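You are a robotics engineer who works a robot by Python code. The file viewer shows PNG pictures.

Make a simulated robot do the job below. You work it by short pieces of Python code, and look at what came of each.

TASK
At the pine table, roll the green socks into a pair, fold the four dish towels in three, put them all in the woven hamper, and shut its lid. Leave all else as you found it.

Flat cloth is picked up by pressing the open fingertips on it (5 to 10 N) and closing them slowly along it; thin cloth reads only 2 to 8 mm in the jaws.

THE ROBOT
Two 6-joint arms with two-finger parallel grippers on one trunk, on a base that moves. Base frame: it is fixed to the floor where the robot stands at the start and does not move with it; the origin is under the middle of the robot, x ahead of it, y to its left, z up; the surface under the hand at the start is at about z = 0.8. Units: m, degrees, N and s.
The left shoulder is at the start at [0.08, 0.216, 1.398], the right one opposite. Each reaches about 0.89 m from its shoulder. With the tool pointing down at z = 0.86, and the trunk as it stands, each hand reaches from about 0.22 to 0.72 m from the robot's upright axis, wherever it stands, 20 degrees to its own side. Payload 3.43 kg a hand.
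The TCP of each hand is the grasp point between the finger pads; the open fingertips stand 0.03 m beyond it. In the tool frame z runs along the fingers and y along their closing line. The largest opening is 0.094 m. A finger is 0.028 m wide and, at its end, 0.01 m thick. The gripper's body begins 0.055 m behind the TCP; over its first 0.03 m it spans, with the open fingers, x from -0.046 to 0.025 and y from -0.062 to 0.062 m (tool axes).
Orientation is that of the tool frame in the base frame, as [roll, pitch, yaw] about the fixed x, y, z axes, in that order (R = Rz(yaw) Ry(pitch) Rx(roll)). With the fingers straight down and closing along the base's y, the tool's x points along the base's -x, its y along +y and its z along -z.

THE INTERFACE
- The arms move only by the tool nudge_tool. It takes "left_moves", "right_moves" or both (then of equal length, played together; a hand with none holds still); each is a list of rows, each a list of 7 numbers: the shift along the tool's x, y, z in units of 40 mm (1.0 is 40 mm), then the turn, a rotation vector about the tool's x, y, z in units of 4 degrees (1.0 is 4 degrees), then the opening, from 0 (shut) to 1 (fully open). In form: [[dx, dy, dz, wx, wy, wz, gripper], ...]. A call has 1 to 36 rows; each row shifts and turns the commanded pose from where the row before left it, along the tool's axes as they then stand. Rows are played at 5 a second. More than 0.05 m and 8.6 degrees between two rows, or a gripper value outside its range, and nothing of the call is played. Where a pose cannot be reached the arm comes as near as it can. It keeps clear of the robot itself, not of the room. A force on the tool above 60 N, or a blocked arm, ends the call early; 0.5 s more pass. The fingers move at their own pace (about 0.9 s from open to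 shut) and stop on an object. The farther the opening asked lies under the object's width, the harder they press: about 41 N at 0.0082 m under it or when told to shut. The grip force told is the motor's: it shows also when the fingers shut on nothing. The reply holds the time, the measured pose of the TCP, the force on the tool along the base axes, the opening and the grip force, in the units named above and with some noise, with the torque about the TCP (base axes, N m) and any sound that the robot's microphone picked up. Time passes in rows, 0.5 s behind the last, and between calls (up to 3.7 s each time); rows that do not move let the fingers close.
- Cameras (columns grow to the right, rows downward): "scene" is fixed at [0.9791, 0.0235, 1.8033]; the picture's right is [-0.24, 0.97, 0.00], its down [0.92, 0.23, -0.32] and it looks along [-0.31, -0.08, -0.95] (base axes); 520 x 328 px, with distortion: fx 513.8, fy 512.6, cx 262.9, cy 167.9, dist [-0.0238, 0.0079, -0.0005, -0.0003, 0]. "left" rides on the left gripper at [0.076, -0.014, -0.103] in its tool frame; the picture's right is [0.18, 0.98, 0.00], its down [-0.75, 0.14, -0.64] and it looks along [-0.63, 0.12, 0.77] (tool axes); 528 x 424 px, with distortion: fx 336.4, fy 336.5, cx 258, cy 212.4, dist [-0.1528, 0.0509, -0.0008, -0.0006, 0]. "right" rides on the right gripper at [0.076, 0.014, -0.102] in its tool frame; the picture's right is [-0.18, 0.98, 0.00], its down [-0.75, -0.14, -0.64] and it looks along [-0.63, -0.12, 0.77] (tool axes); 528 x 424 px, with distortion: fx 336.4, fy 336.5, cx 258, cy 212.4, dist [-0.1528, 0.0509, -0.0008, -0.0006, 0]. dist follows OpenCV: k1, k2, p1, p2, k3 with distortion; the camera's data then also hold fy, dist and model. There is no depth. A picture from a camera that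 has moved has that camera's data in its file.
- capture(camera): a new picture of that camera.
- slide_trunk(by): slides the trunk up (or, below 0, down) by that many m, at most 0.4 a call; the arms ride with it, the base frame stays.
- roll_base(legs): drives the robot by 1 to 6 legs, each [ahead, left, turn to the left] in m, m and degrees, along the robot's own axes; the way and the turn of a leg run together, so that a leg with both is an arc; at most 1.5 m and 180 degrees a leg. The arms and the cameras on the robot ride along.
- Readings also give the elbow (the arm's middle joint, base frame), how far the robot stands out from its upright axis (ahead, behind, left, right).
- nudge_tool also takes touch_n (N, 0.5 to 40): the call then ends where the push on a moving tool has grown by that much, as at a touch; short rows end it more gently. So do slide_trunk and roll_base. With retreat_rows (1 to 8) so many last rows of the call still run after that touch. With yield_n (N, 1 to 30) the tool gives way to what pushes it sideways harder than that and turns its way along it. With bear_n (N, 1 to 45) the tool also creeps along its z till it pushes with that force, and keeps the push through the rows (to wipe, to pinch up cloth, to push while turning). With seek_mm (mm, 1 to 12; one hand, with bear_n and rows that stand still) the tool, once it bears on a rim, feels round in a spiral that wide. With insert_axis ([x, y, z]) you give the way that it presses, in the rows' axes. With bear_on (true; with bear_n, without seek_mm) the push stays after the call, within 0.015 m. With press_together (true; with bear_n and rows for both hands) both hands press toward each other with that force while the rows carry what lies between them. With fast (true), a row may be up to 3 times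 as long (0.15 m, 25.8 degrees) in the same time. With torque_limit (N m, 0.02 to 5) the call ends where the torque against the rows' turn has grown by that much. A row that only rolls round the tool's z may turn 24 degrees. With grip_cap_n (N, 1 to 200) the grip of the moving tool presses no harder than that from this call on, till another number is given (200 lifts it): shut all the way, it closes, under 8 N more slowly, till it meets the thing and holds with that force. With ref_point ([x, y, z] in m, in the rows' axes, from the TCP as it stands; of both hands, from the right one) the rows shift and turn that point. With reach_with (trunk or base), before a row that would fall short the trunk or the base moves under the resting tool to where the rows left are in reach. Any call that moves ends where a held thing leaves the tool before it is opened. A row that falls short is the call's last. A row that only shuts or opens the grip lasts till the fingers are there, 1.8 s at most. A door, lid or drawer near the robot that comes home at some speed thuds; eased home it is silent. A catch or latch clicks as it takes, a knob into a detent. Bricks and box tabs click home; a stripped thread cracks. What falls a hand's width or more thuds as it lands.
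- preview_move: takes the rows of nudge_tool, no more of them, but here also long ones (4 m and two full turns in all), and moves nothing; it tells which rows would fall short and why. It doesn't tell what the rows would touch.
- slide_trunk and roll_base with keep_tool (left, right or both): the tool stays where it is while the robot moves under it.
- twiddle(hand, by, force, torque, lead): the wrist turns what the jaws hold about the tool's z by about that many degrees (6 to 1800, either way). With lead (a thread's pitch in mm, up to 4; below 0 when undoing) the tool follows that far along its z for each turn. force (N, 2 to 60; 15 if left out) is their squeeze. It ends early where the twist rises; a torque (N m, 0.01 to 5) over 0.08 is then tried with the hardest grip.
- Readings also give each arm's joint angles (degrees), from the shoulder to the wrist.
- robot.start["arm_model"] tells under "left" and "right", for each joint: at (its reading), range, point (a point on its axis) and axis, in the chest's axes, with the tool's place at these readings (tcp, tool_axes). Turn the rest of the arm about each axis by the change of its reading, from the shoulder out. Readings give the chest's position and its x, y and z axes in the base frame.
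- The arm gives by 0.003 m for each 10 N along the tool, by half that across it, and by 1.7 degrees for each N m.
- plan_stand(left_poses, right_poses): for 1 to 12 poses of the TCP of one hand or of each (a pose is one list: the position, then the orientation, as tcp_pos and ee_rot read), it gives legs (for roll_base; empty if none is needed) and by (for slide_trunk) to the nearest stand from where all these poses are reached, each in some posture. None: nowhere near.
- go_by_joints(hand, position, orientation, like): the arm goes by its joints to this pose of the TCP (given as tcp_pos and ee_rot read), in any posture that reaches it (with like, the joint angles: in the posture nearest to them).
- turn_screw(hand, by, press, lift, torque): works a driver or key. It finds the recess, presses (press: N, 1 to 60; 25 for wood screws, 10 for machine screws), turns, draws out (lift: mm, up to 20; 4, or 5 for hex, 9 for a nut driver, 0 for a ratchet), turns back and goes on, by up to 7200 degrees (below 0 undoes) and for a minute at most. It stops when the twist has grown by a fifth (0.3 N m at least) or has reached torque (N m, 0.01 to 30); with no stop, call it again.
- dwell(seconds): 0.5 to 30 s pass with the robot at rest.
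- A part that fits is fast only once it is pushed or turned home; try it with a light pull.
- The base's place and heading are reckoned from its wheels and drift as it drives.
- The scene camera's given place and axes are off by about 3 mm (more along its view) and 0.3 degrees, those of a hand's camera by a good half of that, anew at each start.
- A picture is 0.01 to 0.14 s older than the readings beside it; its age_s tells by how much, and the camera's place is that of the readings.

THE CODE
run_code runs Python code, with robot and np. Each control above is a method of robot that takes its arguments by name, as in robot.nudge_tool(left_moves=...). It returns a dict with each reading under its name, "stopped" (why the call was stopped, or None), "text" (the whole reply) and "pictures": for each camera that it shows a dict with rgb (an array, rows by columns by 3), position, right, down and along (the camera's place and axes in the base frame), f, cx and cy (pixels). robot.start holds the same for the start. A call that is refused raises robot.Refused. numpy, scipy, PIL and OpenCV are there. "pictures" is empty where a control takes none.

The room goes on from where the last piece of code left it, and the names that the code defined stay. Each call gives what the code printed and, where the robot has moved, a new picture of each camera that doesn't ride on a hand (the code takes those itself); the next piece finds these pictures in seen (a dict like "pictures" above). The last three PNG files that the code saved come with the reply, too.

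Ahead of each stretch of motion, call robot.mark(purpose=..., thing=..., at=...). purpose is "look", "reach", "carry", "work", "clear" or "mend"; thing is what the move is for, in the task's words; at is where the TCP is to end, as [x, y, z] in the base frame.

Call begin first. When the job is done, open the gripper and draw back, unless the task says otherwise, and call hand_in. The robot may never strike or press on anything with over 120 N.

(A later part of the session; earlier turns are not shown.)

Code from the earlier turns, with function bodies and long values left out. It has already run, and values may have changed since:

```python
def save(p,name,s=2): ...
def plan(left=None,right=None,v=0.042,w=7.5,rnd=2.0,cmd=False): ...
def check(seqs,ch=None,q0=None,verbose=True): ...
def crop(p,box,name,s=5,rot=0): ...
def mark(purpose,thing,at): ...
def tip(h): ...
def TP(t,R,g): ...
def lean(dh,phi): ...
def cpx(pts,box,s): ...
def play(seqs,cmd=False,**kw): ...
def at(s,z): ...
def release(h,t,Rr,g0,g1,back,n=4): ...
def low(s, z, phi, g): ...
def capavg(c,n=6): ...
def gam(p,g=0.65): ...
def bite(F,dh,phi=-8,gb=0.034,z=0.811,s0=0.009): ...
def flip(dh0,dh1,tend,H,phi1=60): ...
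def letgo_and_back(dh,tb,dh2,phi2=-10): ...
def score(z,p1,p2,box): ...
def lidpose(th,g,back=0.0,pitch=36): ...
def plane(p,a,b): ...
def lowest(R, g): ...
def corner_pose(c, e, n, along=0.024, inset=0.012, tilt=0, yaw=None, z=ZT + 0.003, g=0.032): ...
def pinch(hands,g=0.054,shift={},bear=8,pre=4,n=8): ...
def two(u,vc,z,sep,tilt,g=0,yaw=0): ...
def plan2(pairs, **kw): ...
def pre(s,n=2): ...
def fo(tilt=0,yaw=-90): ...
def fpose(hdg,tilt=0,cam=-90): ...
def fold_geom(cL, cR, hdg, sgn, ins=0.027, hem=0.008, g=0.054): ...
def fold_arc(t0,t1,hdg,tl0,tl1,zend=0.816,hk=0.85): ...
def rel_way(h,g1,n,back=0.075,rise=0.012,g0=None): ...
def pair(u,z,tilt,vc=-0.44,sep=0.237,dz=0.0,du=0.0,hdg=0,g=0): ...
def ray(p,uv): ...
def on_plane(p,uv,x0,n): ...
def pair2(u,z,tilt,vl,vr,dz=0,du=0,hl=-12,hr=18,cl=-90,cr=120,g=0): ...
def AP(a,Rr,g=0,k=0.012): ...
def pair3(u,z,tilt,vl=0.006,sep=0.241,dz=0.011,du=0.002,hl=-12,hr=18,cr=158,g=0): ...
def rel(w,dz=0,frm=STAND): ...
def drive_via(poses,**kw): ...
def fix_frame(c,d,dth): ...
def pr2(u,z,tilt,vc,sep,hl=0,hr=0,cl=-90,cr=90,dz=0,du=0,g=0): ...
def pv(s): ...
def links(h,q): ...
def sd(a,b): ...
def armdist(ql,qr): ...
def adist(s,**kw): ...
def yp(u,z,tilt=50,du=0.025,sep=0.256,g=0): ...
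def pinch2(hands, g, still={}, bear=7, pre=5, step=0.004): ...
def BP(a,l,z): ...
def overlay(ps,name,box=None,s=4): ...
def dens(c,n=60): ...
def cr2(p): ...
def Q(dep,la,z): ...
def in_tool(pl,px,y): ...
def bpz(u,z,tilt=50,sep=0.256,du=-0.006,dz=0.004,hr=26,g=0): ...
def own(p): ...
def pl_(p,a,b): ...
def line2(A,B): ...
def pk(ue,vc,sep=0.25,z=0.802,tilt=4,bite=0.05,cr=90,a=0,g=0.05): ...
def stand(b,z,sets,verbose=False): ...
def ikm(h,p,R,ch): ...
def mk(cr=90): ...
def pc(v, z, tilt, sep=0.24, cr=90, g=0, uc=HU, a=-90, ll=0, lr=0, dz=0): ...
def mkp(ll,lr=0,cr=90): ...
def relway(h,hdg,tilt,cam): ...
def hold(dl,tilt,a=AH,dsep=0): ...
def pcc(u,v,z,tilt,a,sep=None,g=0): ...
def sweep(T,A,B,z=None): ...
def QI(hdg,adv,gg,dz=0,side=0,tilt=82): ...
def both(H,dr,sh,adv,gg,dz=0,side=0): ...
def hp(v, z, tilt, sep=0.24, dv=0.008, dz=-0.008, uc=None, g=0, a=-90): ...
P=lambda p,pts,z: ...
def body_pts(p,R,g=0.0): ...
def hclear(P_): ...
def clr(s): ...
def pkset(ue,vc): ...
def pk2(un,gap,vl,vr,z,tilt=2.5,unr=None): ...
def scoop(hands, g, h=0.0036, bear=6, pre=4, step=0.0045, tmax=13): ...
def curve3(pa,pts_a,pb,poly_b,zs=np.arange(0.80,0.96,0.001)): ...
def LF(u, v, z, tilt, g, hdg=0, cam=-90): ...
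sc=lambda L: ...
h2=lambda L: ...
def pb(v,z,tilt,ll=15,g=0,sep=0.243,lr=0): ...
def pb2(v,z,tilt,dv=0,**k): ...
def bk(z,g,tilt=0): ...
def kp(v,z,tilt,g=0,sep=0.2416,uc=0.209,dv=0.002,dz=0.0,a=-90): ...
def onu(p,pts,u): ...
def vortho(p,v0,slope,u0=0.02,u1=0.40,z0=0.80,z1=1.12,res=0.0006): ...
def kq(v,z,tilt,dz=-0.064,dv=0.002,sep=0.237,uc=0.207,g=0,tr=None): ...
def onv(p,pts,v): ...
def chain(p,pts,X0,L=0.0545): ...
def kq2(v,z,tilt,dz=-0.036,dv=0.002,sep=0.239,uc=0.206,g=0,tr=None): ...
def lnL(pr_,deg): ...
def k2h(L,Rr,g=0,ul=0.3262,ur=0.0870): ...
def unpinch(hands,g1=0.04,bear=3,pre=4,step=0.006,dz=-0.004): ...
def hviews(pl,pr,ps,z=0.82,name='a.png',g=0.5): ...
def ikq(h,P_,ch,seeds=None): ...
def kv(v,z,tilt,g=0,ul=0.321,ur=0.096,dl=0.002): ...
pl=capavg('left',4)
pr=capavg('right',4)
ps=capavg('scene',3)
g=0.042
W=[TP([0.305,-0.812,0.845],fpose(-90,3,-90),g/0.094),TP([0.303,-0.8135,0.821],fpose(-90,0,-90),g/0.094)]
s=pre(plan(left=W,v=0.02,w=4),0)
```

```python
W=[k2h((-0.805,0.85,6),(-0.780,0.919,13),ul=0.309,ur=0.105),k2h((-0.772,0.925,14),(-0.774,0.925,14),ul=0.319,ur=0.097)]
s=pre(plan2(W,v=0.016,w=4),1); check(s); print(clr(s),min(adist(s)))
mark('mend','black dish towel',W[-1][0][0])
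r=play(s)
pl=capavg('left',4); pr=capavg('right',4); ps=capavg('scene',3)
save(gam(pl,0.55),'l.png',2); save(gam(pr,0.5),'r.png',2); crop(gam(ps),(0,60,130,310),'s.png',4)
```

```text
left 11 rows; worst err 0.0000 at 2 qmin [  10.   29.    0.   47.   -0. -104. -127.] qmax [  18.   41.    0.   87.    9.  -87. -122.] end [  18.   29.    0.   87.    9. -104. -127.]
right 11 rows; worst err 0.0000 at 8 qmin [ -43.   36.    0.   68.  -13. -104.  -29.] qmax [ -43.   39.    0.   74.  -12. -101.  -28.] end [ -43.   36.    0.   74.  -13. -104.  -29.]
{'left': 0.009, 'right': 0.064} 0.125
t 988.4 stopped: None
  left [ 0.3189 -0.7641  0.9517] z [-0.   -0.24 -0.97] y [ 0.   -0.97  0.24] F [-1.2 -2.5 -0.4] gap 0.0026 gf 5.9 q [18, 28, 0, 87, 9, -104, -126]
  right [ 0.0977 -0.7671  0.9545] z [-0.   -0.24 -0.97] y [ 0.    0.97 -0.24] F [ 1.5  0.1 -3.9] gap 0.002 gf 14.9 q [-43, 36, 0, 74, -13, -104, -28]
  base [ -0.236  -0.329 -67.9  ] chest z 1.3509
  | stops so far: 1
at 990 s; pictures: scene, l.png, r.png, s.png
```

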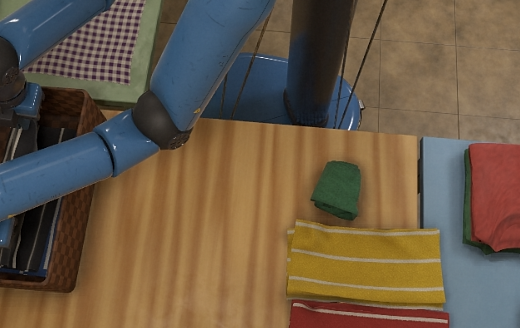

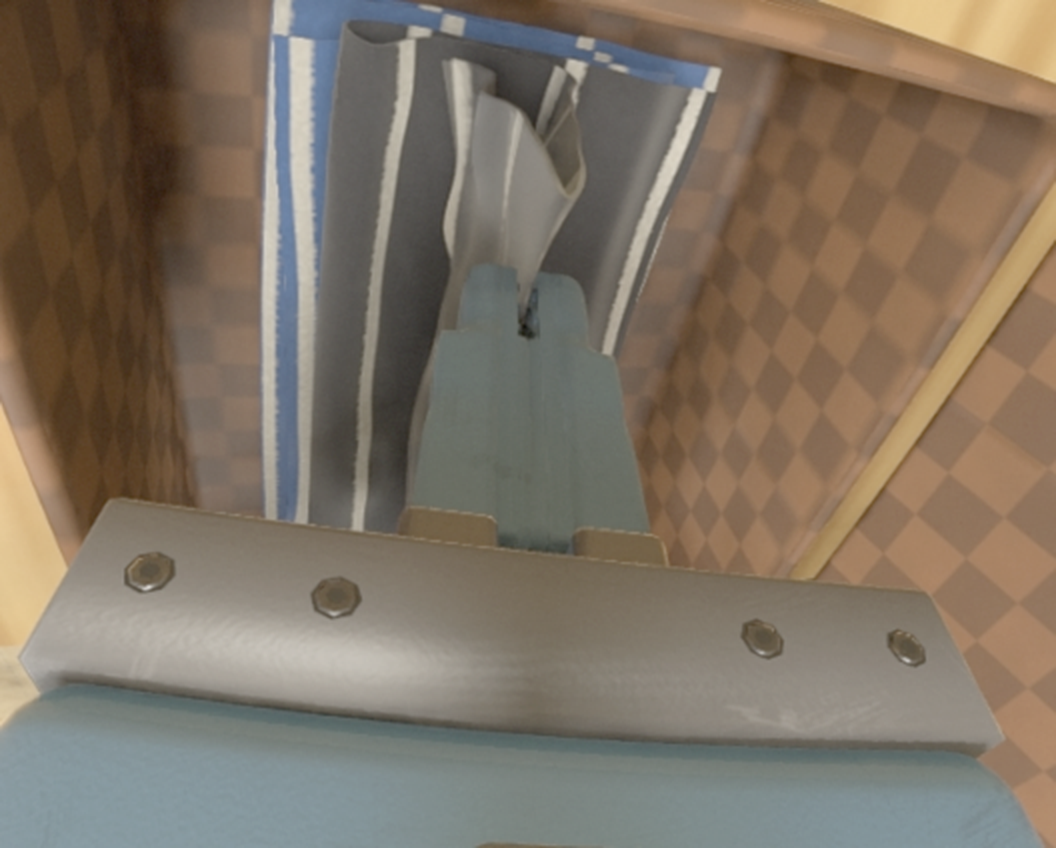

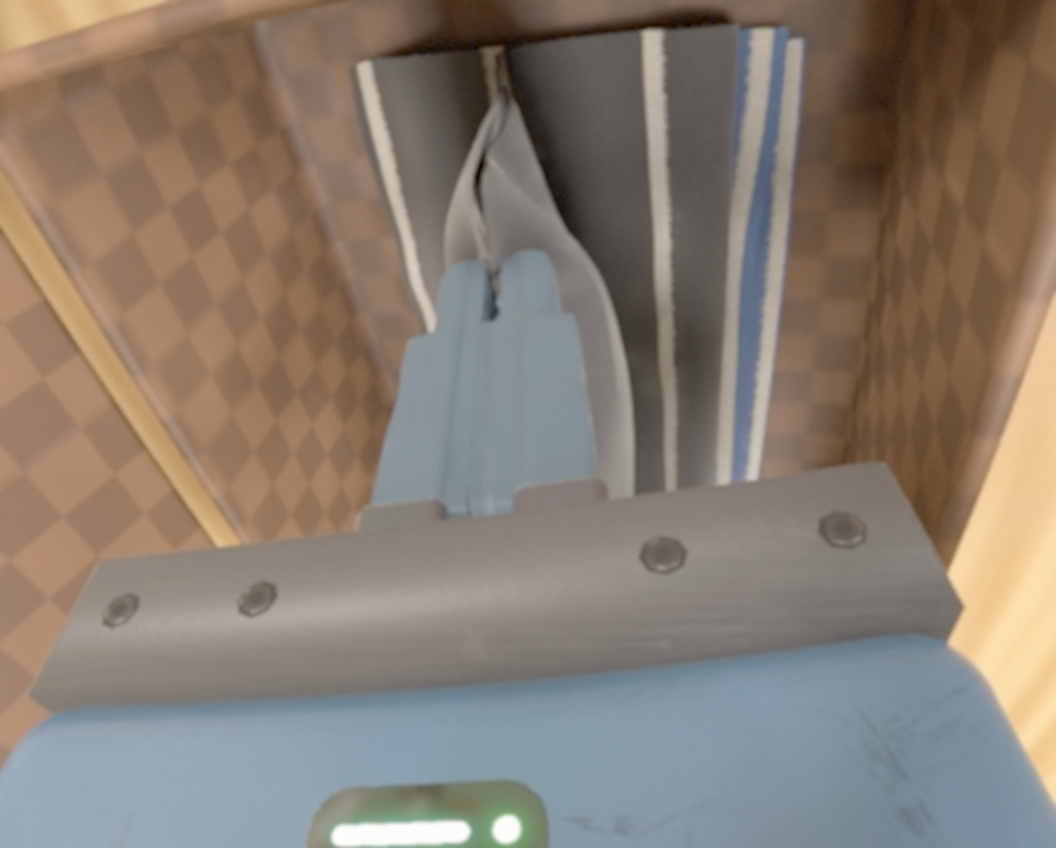

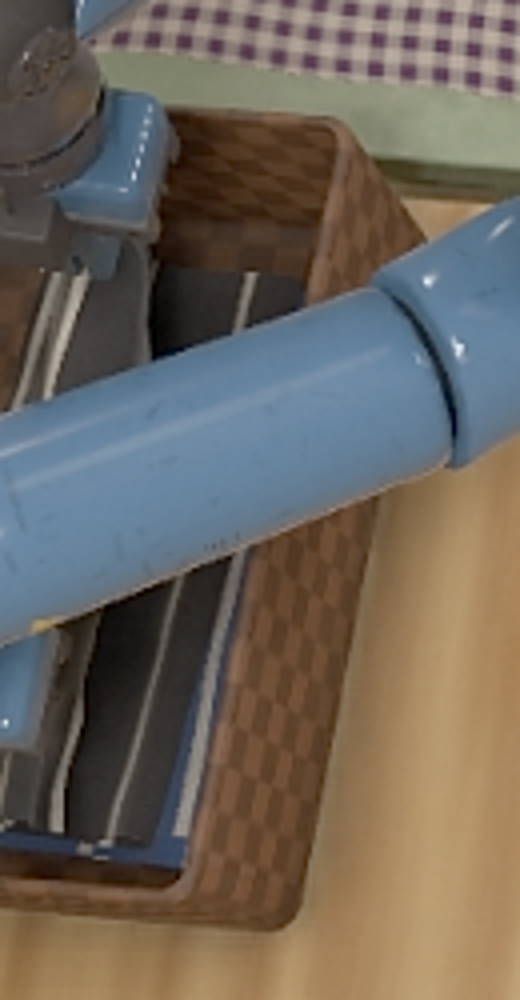

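```python
pr=capavg('right',10); pl=capavg('left',8); ps=capavg('scene',8)
crop(gam(pr,0.5),(200,10,330,150),'r.png',8); crop(gam(pl,0.5),(200,15,320,150),'l.png',8); crop(gam(ps,0.45),(0,110,60,165),'s.png',16)
print(onu(pr,[(486,160),(510,92),(500,50),(490,125)],0.060))
print(onu(pl,[(447,62),(493,70),(480,93),(518,108),(566,198),(558,70)],0.35))
```

```text
[[ 0.06  -0.77   0.934]
 [ 0.06  -0.778  0.885]
 [ 0.06  -0.796  0.827]
 [ 0.06  -0.776  0.912]]
[[ 0.35  -0.766  0.828]
 [ 0.35  -0.78   0.831]
 [ 0.35  -0.77   0.862]
 [ 0.35  -0.778  0.872]
 [ 0.35  -0.773  0.932]
 [ 0.35  -0.807  0.816]]
at 990 s; pictures: r.png, l.png, s.png
```

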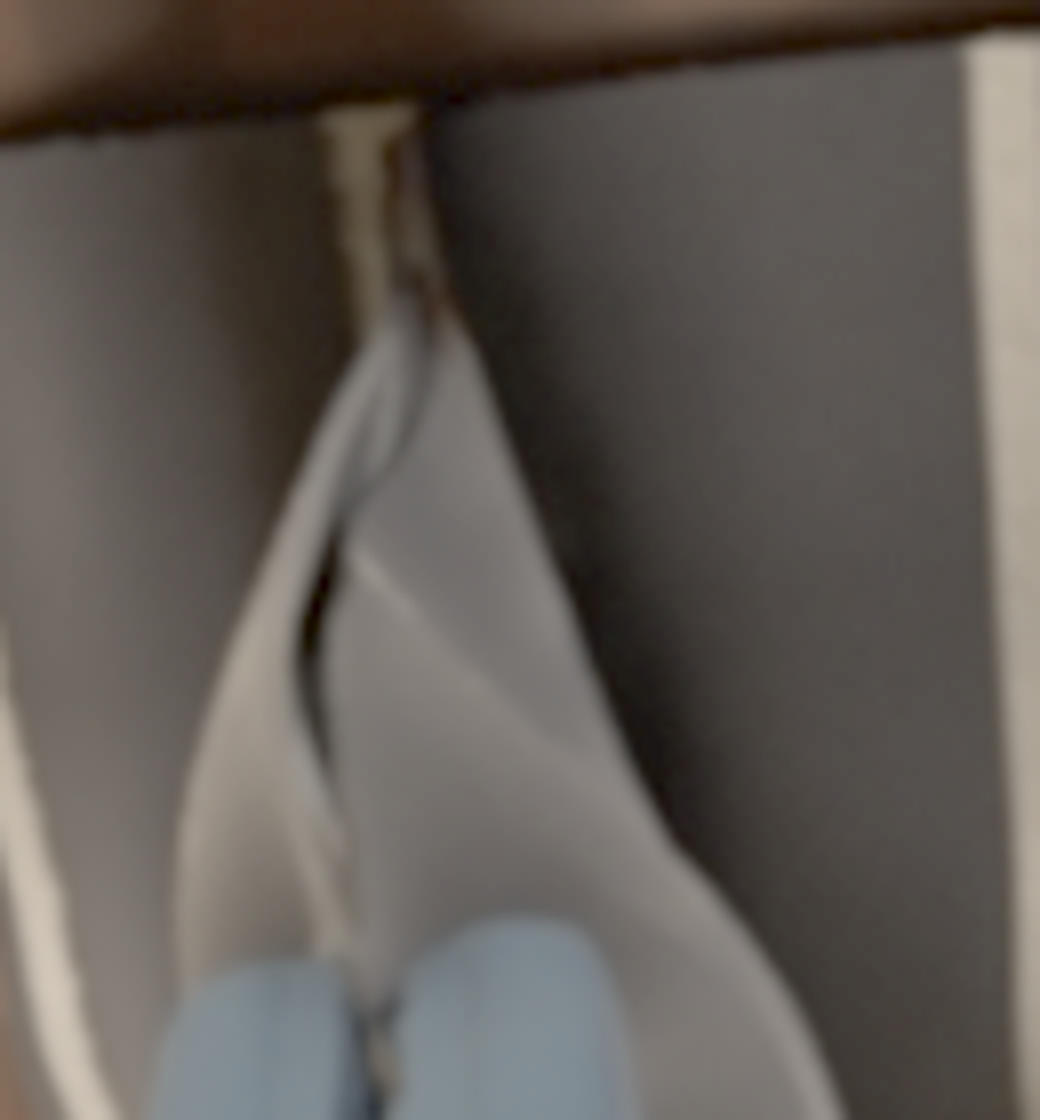

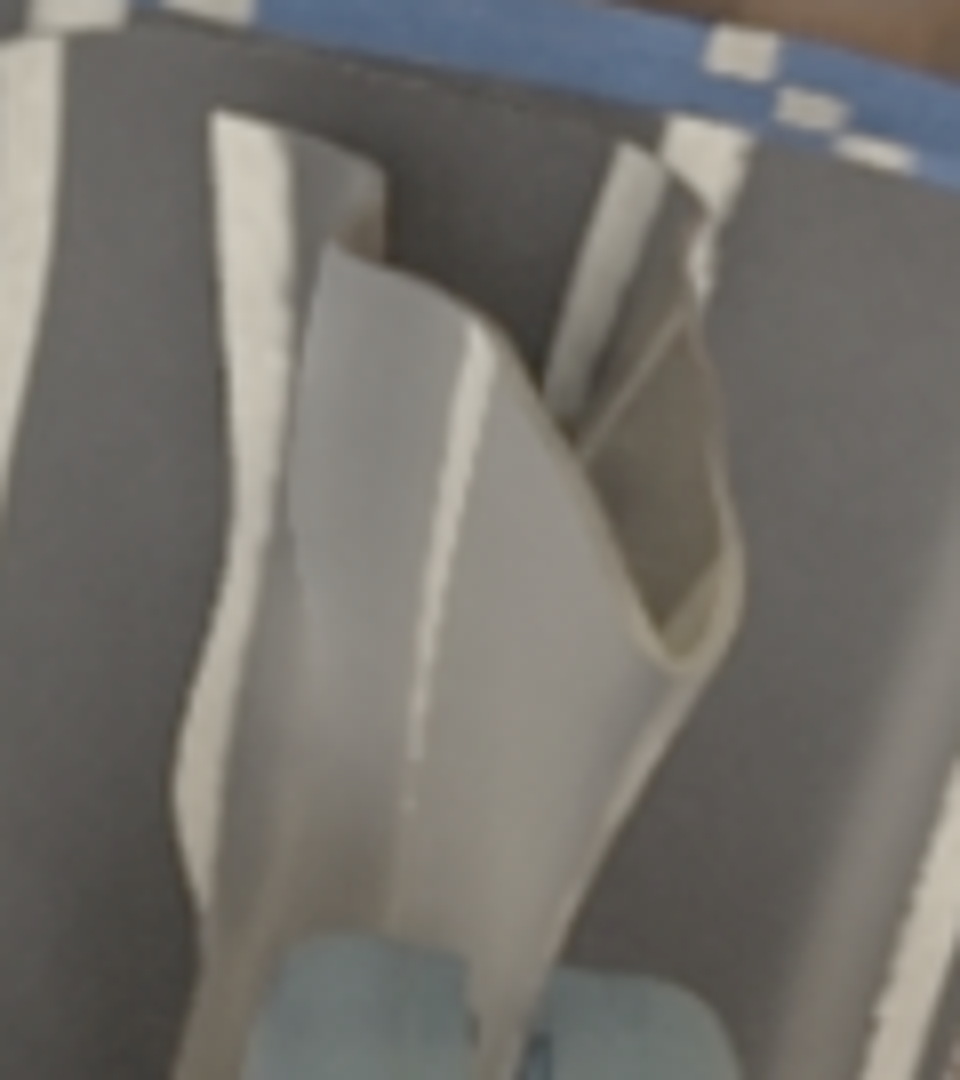

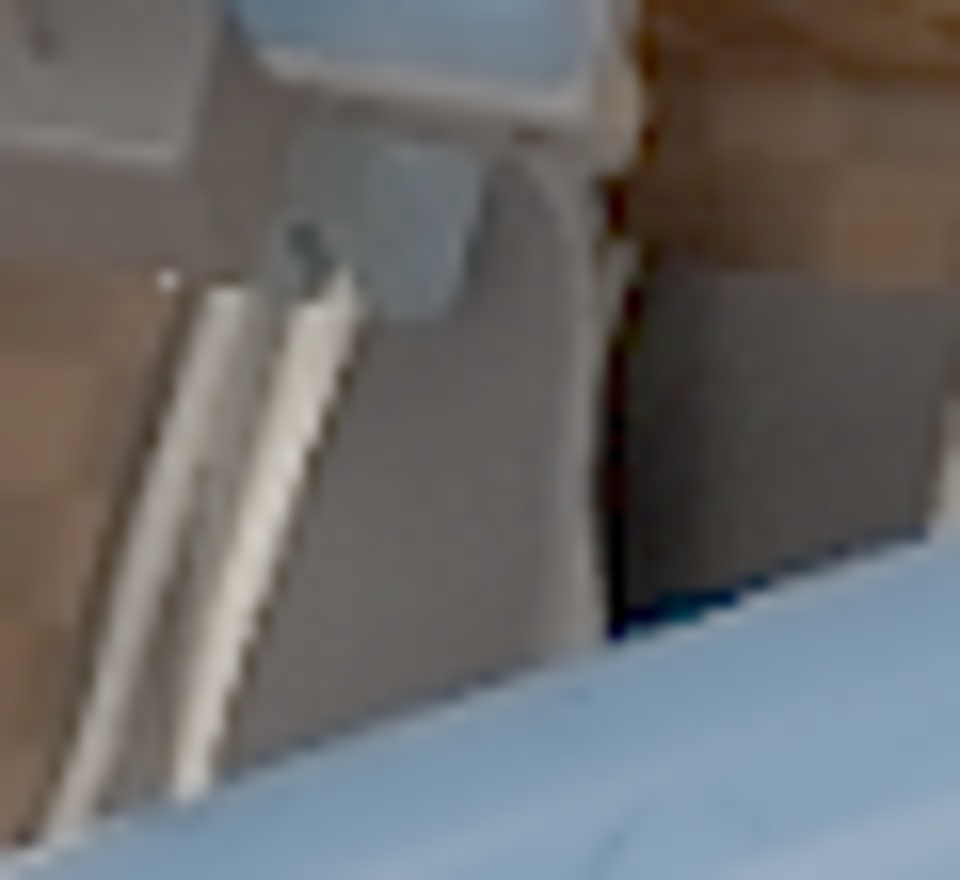

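```python
def k3(L,Rr,g=0): return k2h(L,Rr,g=g,ul=0.319,ur=0.097)
W=[k3((-0.748,0.908,10),(-0.750,0.916,10)),k3((-0.750,0.889,10),(-0.750,0.900,10)),k3((-0.782,0.879,10),(-0.786,0.889,10)),k3((-0.798,0.864,10),(-0.803,0.873,10))]
s=plan2(W,v=0.011,w=4,rnd=0.7); check(s); print(clr(s),min(adist(s)))
mark('mend','black dish towel',W[-1][0][0])
r=play(s)
pl=capavg('left',4); pr=capavg('right',4); ps=capavg('scene',3)
save(gam(pl,0.55),'l.png',2); save(gam(pr,0.5),'r.png',2); crop(gam(ps),(0,60,130,310),'s.png',4)
```

```text
left 11 rows; worst err 0.0000 at 1 qmin [  15.   26.    0.   71.    6. -106. -128.] qmax [  18.   32.    0.   87.    9.  -94. -126.] end [  15.   32.    0.   71.    6.  -94. -126.]
right 11 rows; worst err 0.0000 at 9 qmin [ -44.   35.    0.   61.  -12. -105.  -30.] qmax [-39.  38.   0.  75.  -9. -94. -27.] end [-39.  38.   0.  61.  -9. -94. -30.]
{'left': 0.035, 'right': 0.049} 0.174
t 993.2 stopped: None
  left [ 0.3189 -0.7925  0.8937] z [-0.   -0.18 -0.98] y [-0.   -0.98  0.18] F [-1.7  0.5  1.2] gap 0.0026 gf 5.9 q [15, 32, 0, 71, 6, -94, -126]
  right [ 0.0969 -0.798   0.9017] z [-0.01 -0.18 -0.98] y [-0.    0.98 -0.18] F [-1.2  1.5  0.3] gap 0.002 gf 15.1 q [-39, 38, 0, 61, -9, -94, -30]
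  base [ -0.236  -0.329 -67.9  ] chest z 1.3509
  | stops so far: 1
at 993 s; pictures: scene, l.png, r.png, s.png
```

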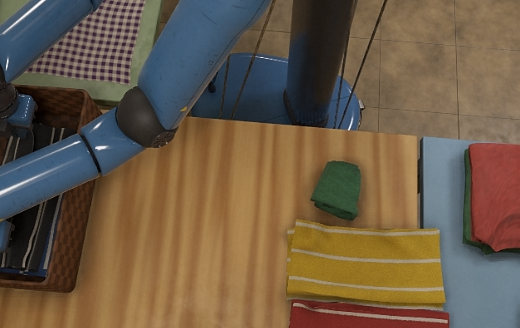

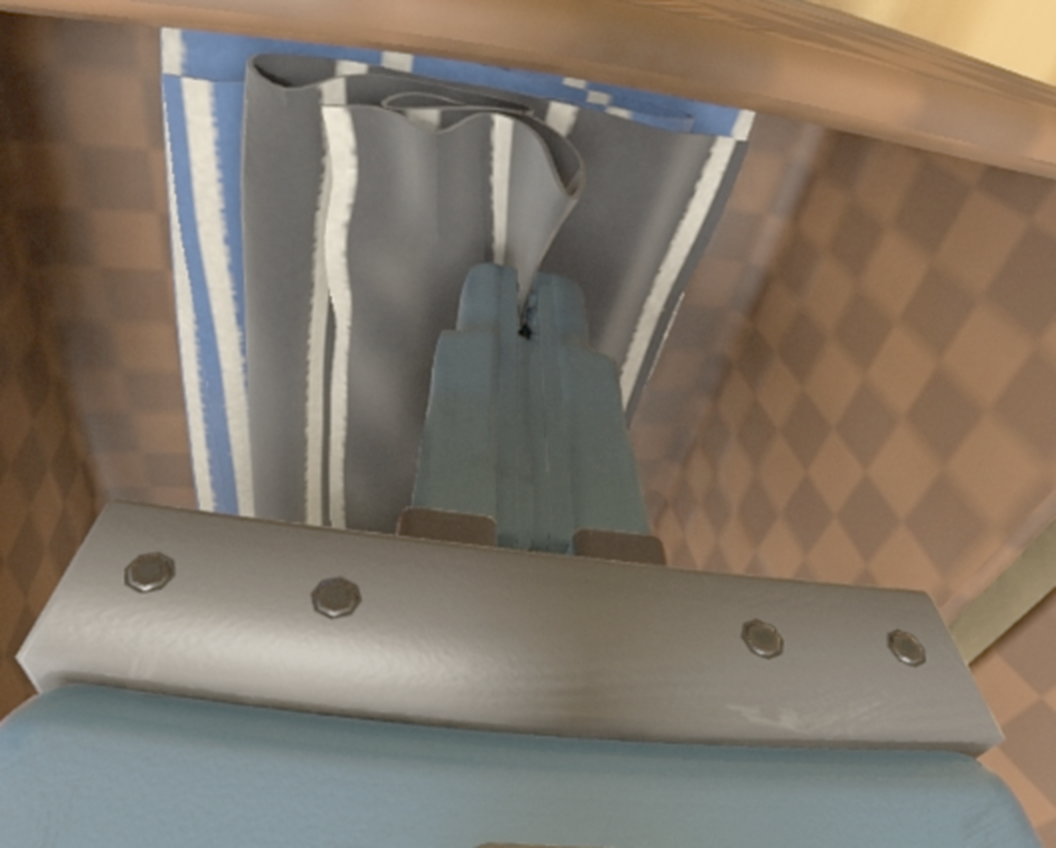

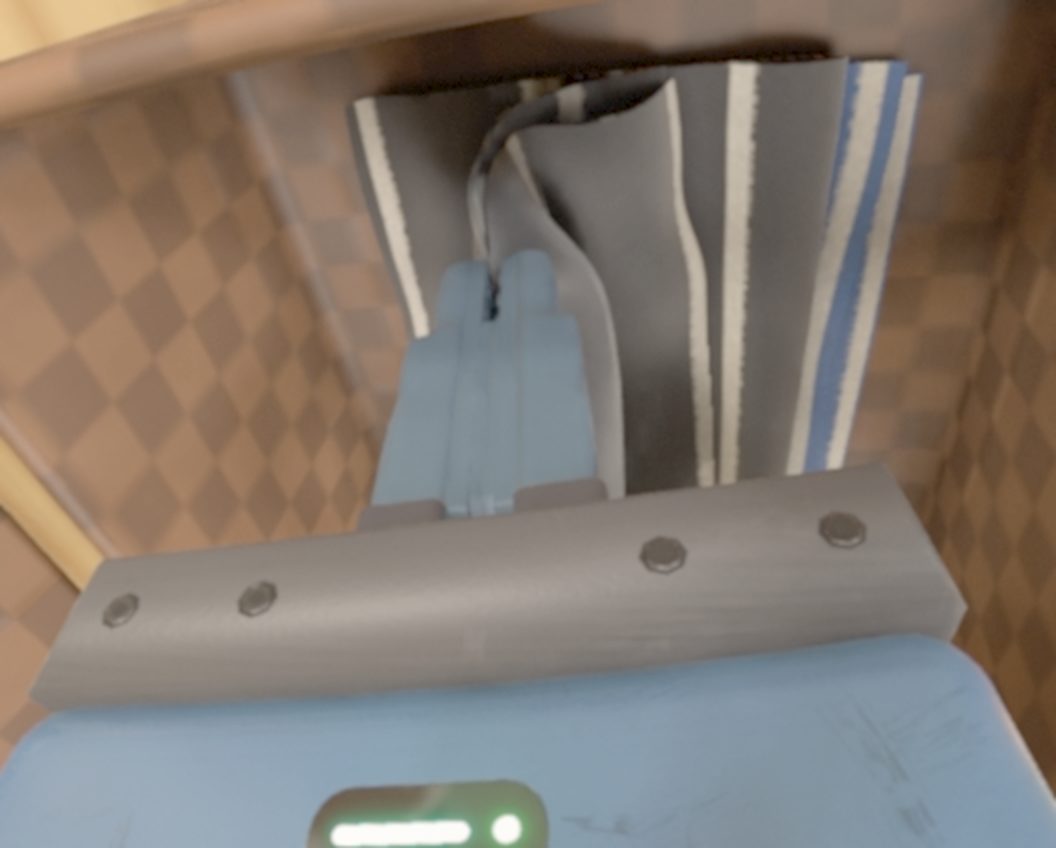

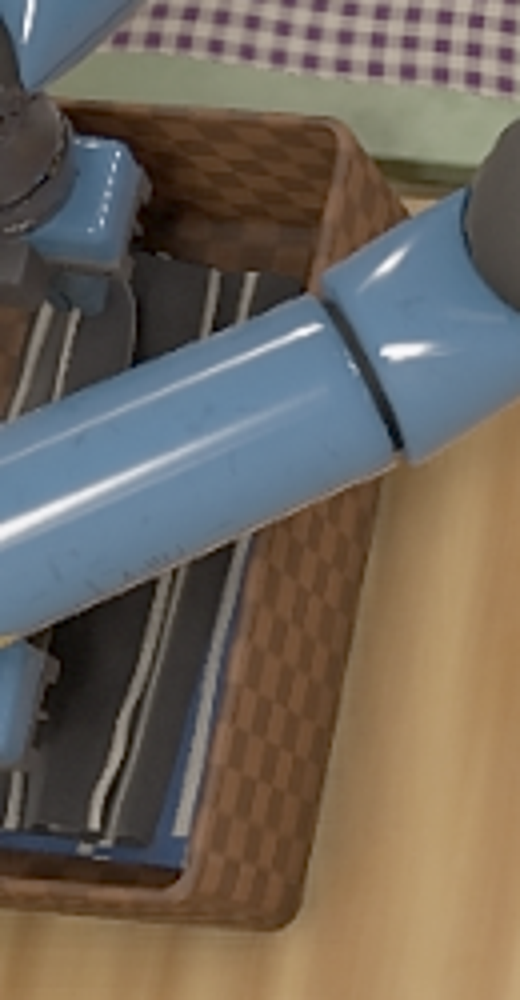

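```python
W=[k3((-0.812,0.900,10),(-0.806,0.895,10)),k3((-0.803,0.909,10),(-0.792,0.905,10))]
s=plan2(W,v=0.012,w=4,rnd=0.7); check(s); print(clr(s),min(adist(s)))
mark('mend','black dish towel',W[-1][0][0])
r=play(s)
pl=capavg('left',4); pr=capavg('right',4); ps=capavg('scene',3)
save(gam(pl,0.55),'l.png',2); save(gam(pr,0.5),'r.png',2); crop(gam(ps),(0,60,130,310),'s.png',4)
```

```text
left 6 rows; worst err 0.0000 at 2 qmin [  14.   32.    0.   71.    6. -101. -126.] qmax [  15.   35.    0.   75.    6.  -95. -125.] end [  14.   34.    0.   75.    6. -101. -125.]
right 6 rows; worst err 0.0000 at 0 qmin [ -40.   38.    0.   61.   -9. -101.  -31.] qmax [-39.  39.   0.  68.  -9. -95. -30.] end [ -40.   38.    0.   68.   -9. -101.  -30.]
{'left': 0.037, 'right': 0.058} 0.174
t 994.9 stopped: None
  left [ 0.3189 -0.7981  0.9381] z [-0.   -0.18 -0.98] y [-0.   -0.98  0.18] F [-0.2 -0.8 -0.3] gap 0.0026 gf 5.9 q [14, 34, 0, 75, 6, -101, -125]
  right [ 0.0971 -0.7864  0.9345] z [ 0.   -0.17 -0.98] y [ 0.    0.98 -0.17] F [-0.3 -1.  -1.1] gap 0.002 gf 14.5 q [-40, 38, 0, 68, -9, -101, -30]
  base [ -0.236  -0.329 -67.9  ] chest z 1.3509
  | stops so far: 1
at 995 s; pictures: scene, l.png, r.png, s.png
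```

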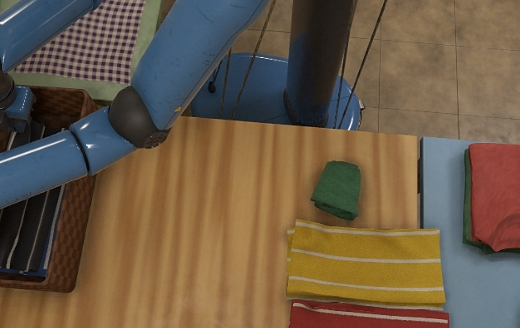

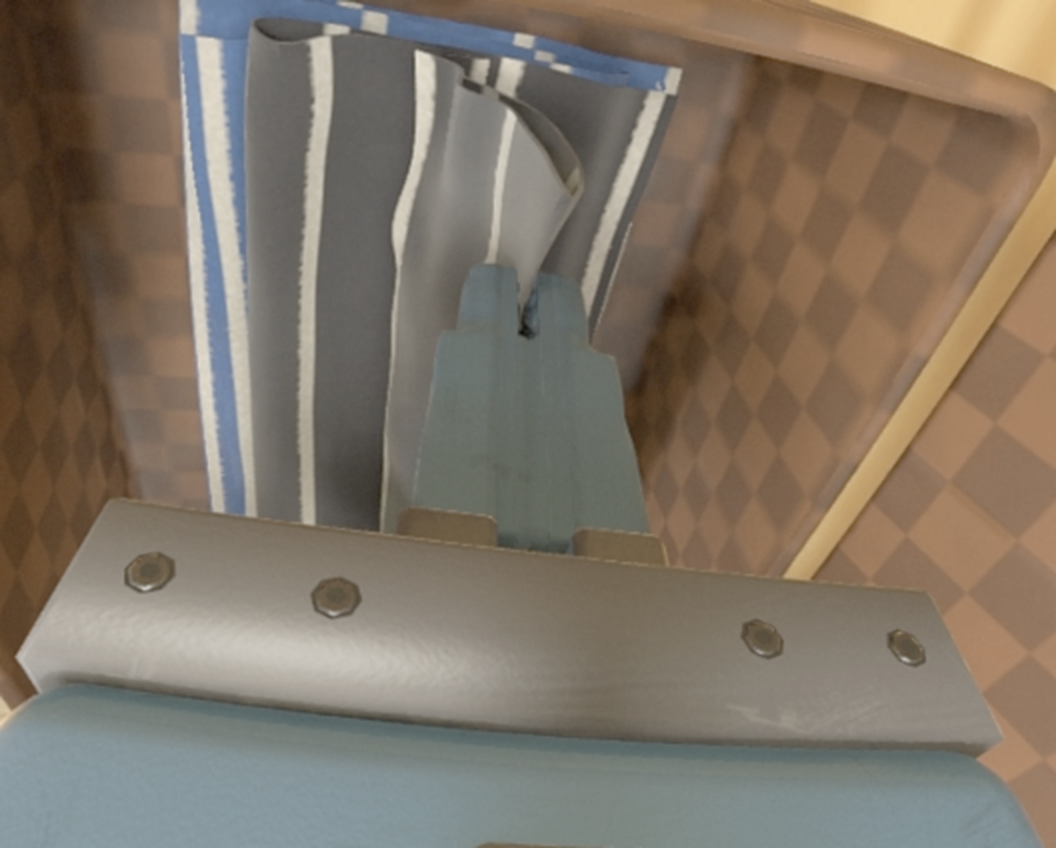

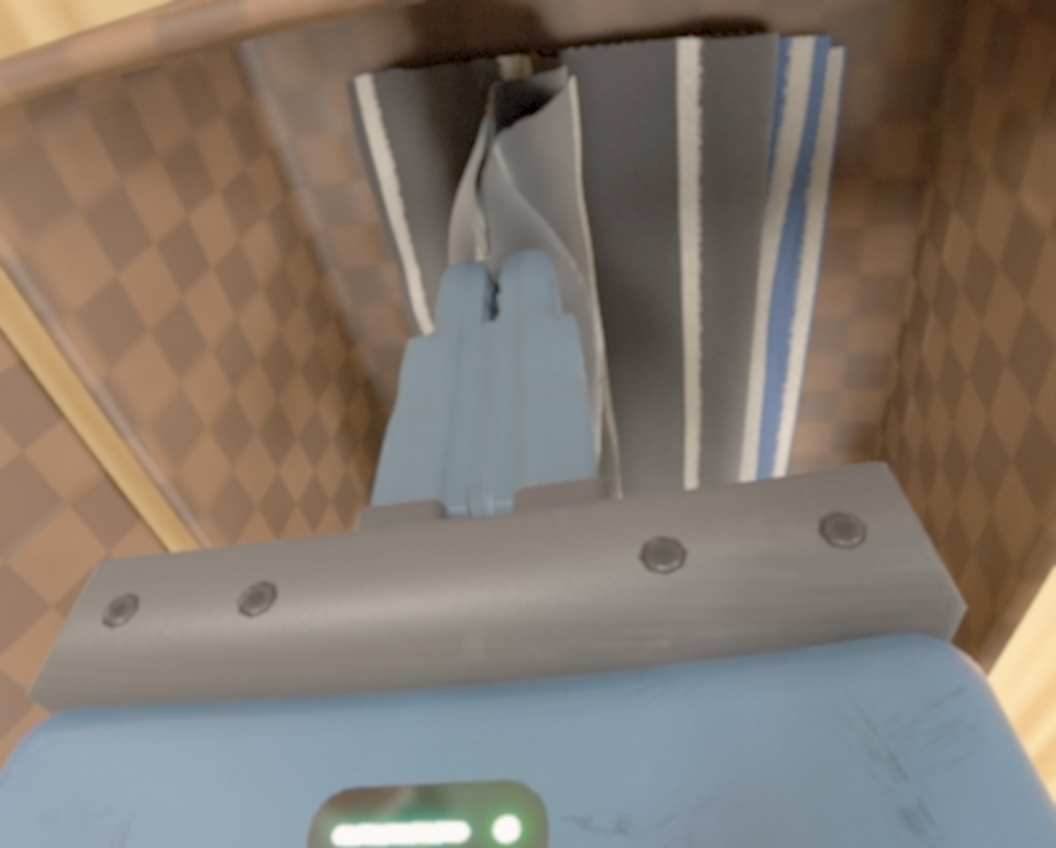

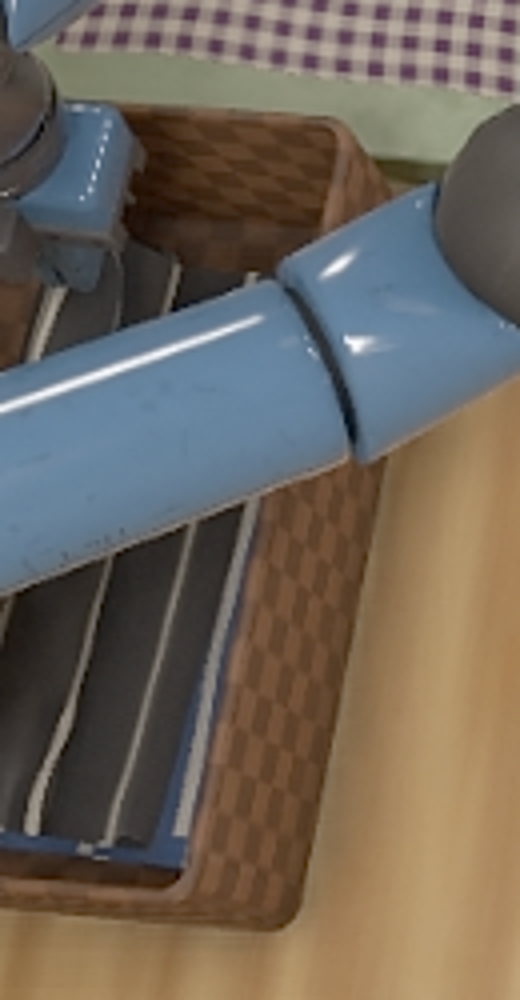

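```python
W=[k3((-0.836,0.906,16),(-0.822,0.899,15)),k3((-0.858,0.882,21),(-0.843,0.876,19)),k3((-0.864,0.862,22),(-0.851,0.858,20))]
s=plan2(W,v=0.011,w=4,rnd=0.7); check(s); print(clr(s),min(adist(s)))
mark('mend','black dish towel',W[-1][0][0])
r=play(s)
pl=capavg('left',4); pr=capavg('right',4); ps=capavg('scene',3)
save(gam(pl,0.55),'l.png',2); save(gam(pr,0.5),'r.png',2); crop(gam(ps),(0,60,130,310),'s.png',4)
```

```text
left 9 rows; worst err 0.0000 at 7 qmin [  14.   34.    0.   63.    7.  -99. -126.] qmax [  14.   35.    0.   75.   13.  -80. -124.] end [  14.   35.    0.   63.   13.  -80. -126.]
right 9 rows; worst err 0.0000 at 7 qmin [ -40.   38.    0.   55.  -17. -100.  -31.] qmax [-38.  39.   0.  67. -10. -84. -29.] end [-38.  39.   0.  55. -17. -84. -29.]
{'left': 0.021, 'right': 0.034} 0.174
t 997.1 stopped: None
  left [ 0.3197 -0.853   0.8899] z [ 0.   -0.37 -0.93] y [ 0.   -0.93  0.37] F [-2.4 -1.7  1.9] gap 0.0026 gf 6.4 q [14, 35, 0, 63, 13, -80, -126]
  right [ 0.0972 -0.8411  0.8863] z [-0.   -0.34 -0.94] y [-0.    0.94 -0.34] F [-0.1  0.9  0.1] gap 0.002 gf 14.5 q [-38, 39, 0, 55, -17, -84, -29]
  base [ -0.236  -0.329 -67.9  ] chest z 1.3509
  | stops so far: 1
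at 997 s; pictures: scene, l.png, r.png, s.png
```

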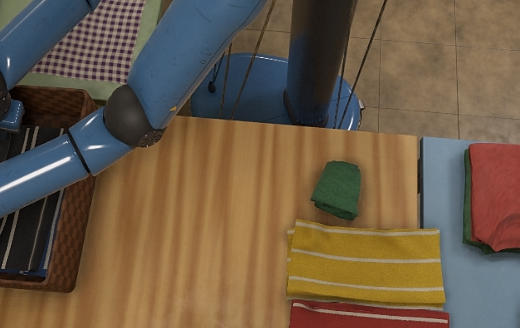

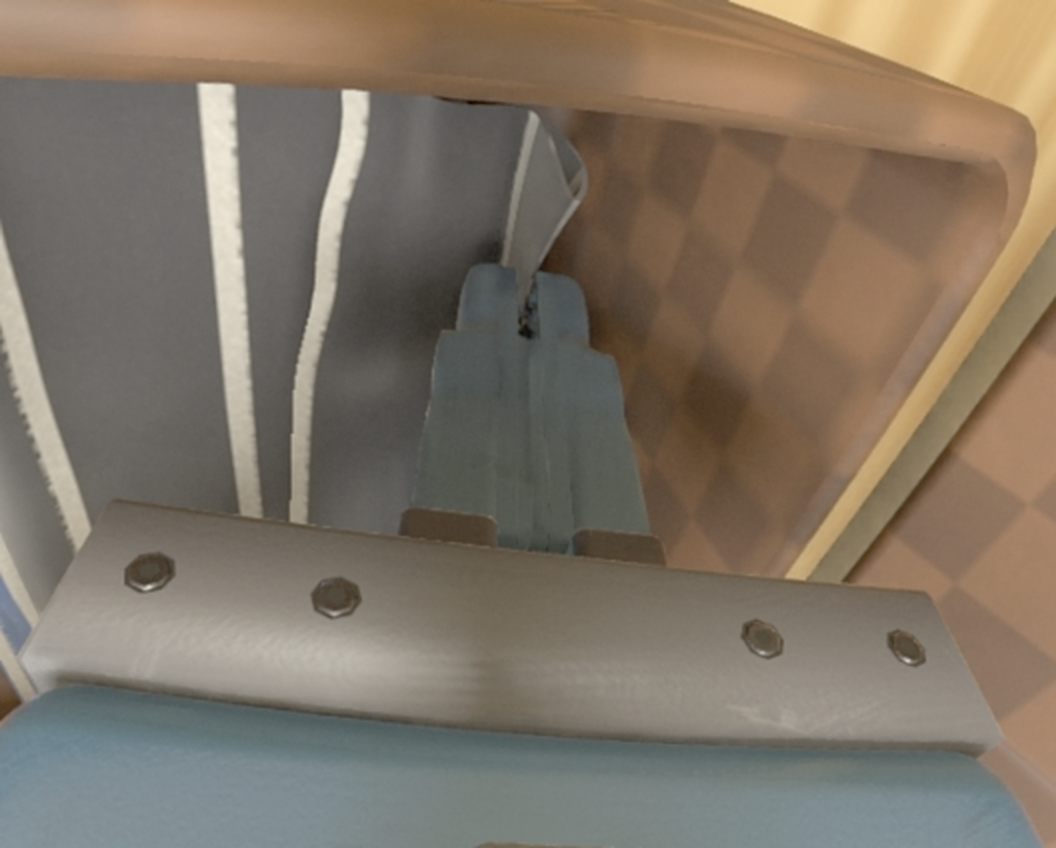

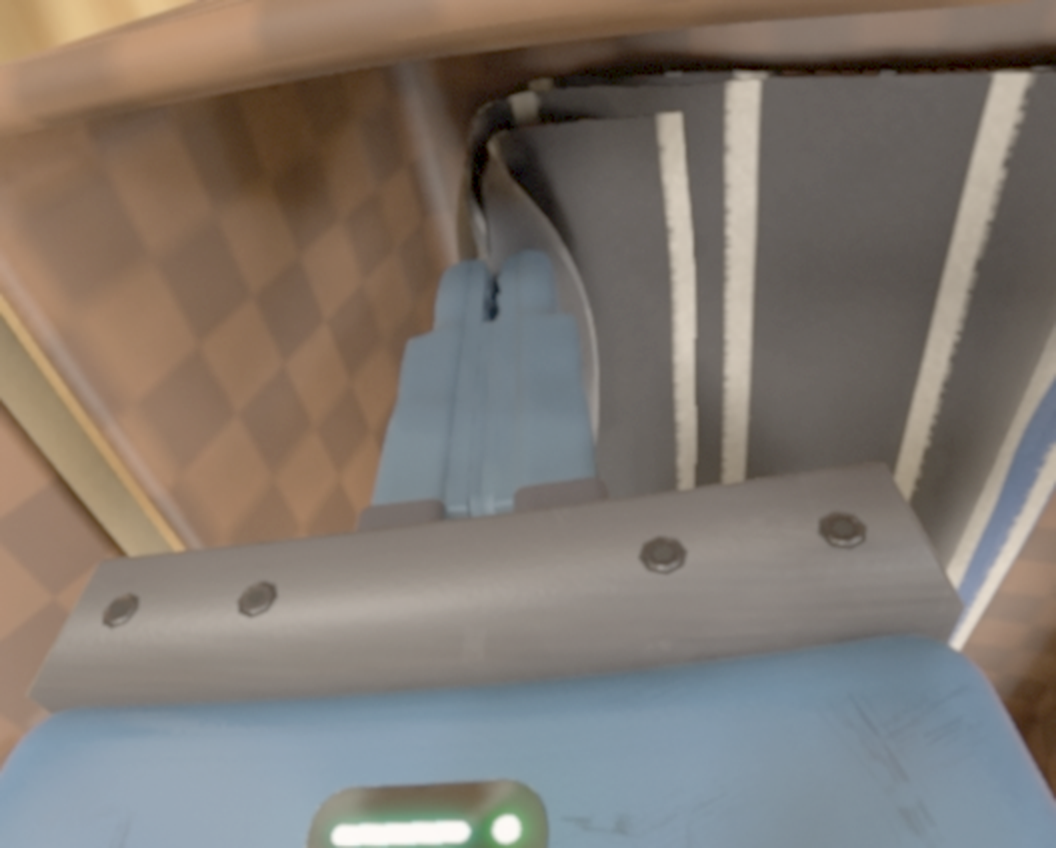

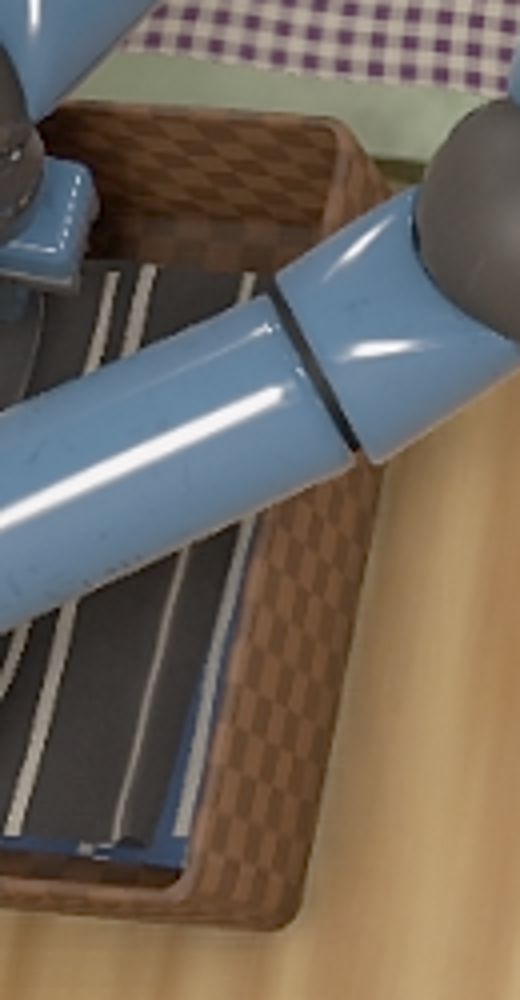

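```python
W=[k3((-0.848,0.850,14),(-0.839,0.847,12)),k3((-0.837,0.836,6),(-0.831,0.835,5)),k3((-0.833,0.827,3),(-0.829,0.827,3))]
s=plan2(W,v=0.008,w=4,rnd=0.7); check(s); print(clr(s),min(adist(s)))
mark('mend','black dish towel',W[-1][0][0])
r=play(s)
pl=capavg('left',4); pr=capavg('right',4); ps=capavg('scene',5)
save(gam(pl,0.55),'l.png',2); save(gam(pr,0.5),'r.png',2); crop(gam(ps,0.5),(0,100,90,290),'s.png',6)
```

```text
left 6 rows; worst err 0.0000 at 1 qmin [  11.   36.    0.   43.    2.  -85. -125.] qmax [  13.   44.    0.   61.   11.  -81. -123.] end [  11.   44.    0.   43.    2.  -84. -123.]
right 6 rows; worst err 0.0000 at 0 qmin [-38.  40.   0.  38. -15. -85. -33.] qmax [-35.  47.   0.  53.  -3. -83. -30.] end [-35.  47.   0.  38.  -3. -83. -33.]
{'left': 0.019, 'right': 0.02} 0.178
t 999.4 stopped: None
  left [ 0.3187 -0.8323  0.8573] z [-0.   -0.06 -1.  ] y [ 0.   -1.    0.06] F [-1.7 -0.8  1.1] gap 0.0026 gf 6.6 q [11, 44, 0, 43, 2, -84, -123]
  right [ 0.097  -0.8274  0.8568] z [ 0.   -0.05 -1.  ] y [ 0.    1.   -0.05] F [-0.9  0.9  0.6] gap 0.002 gf 14.2 q [-35, 46, 0, 38, -2, -83, -33]
  base [ -0.236  -0.329 -67.9  ] chest z 1.3509
  | stops so far: 1
at 999 s; pictures: scene, l.png, r.png, s.png
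```

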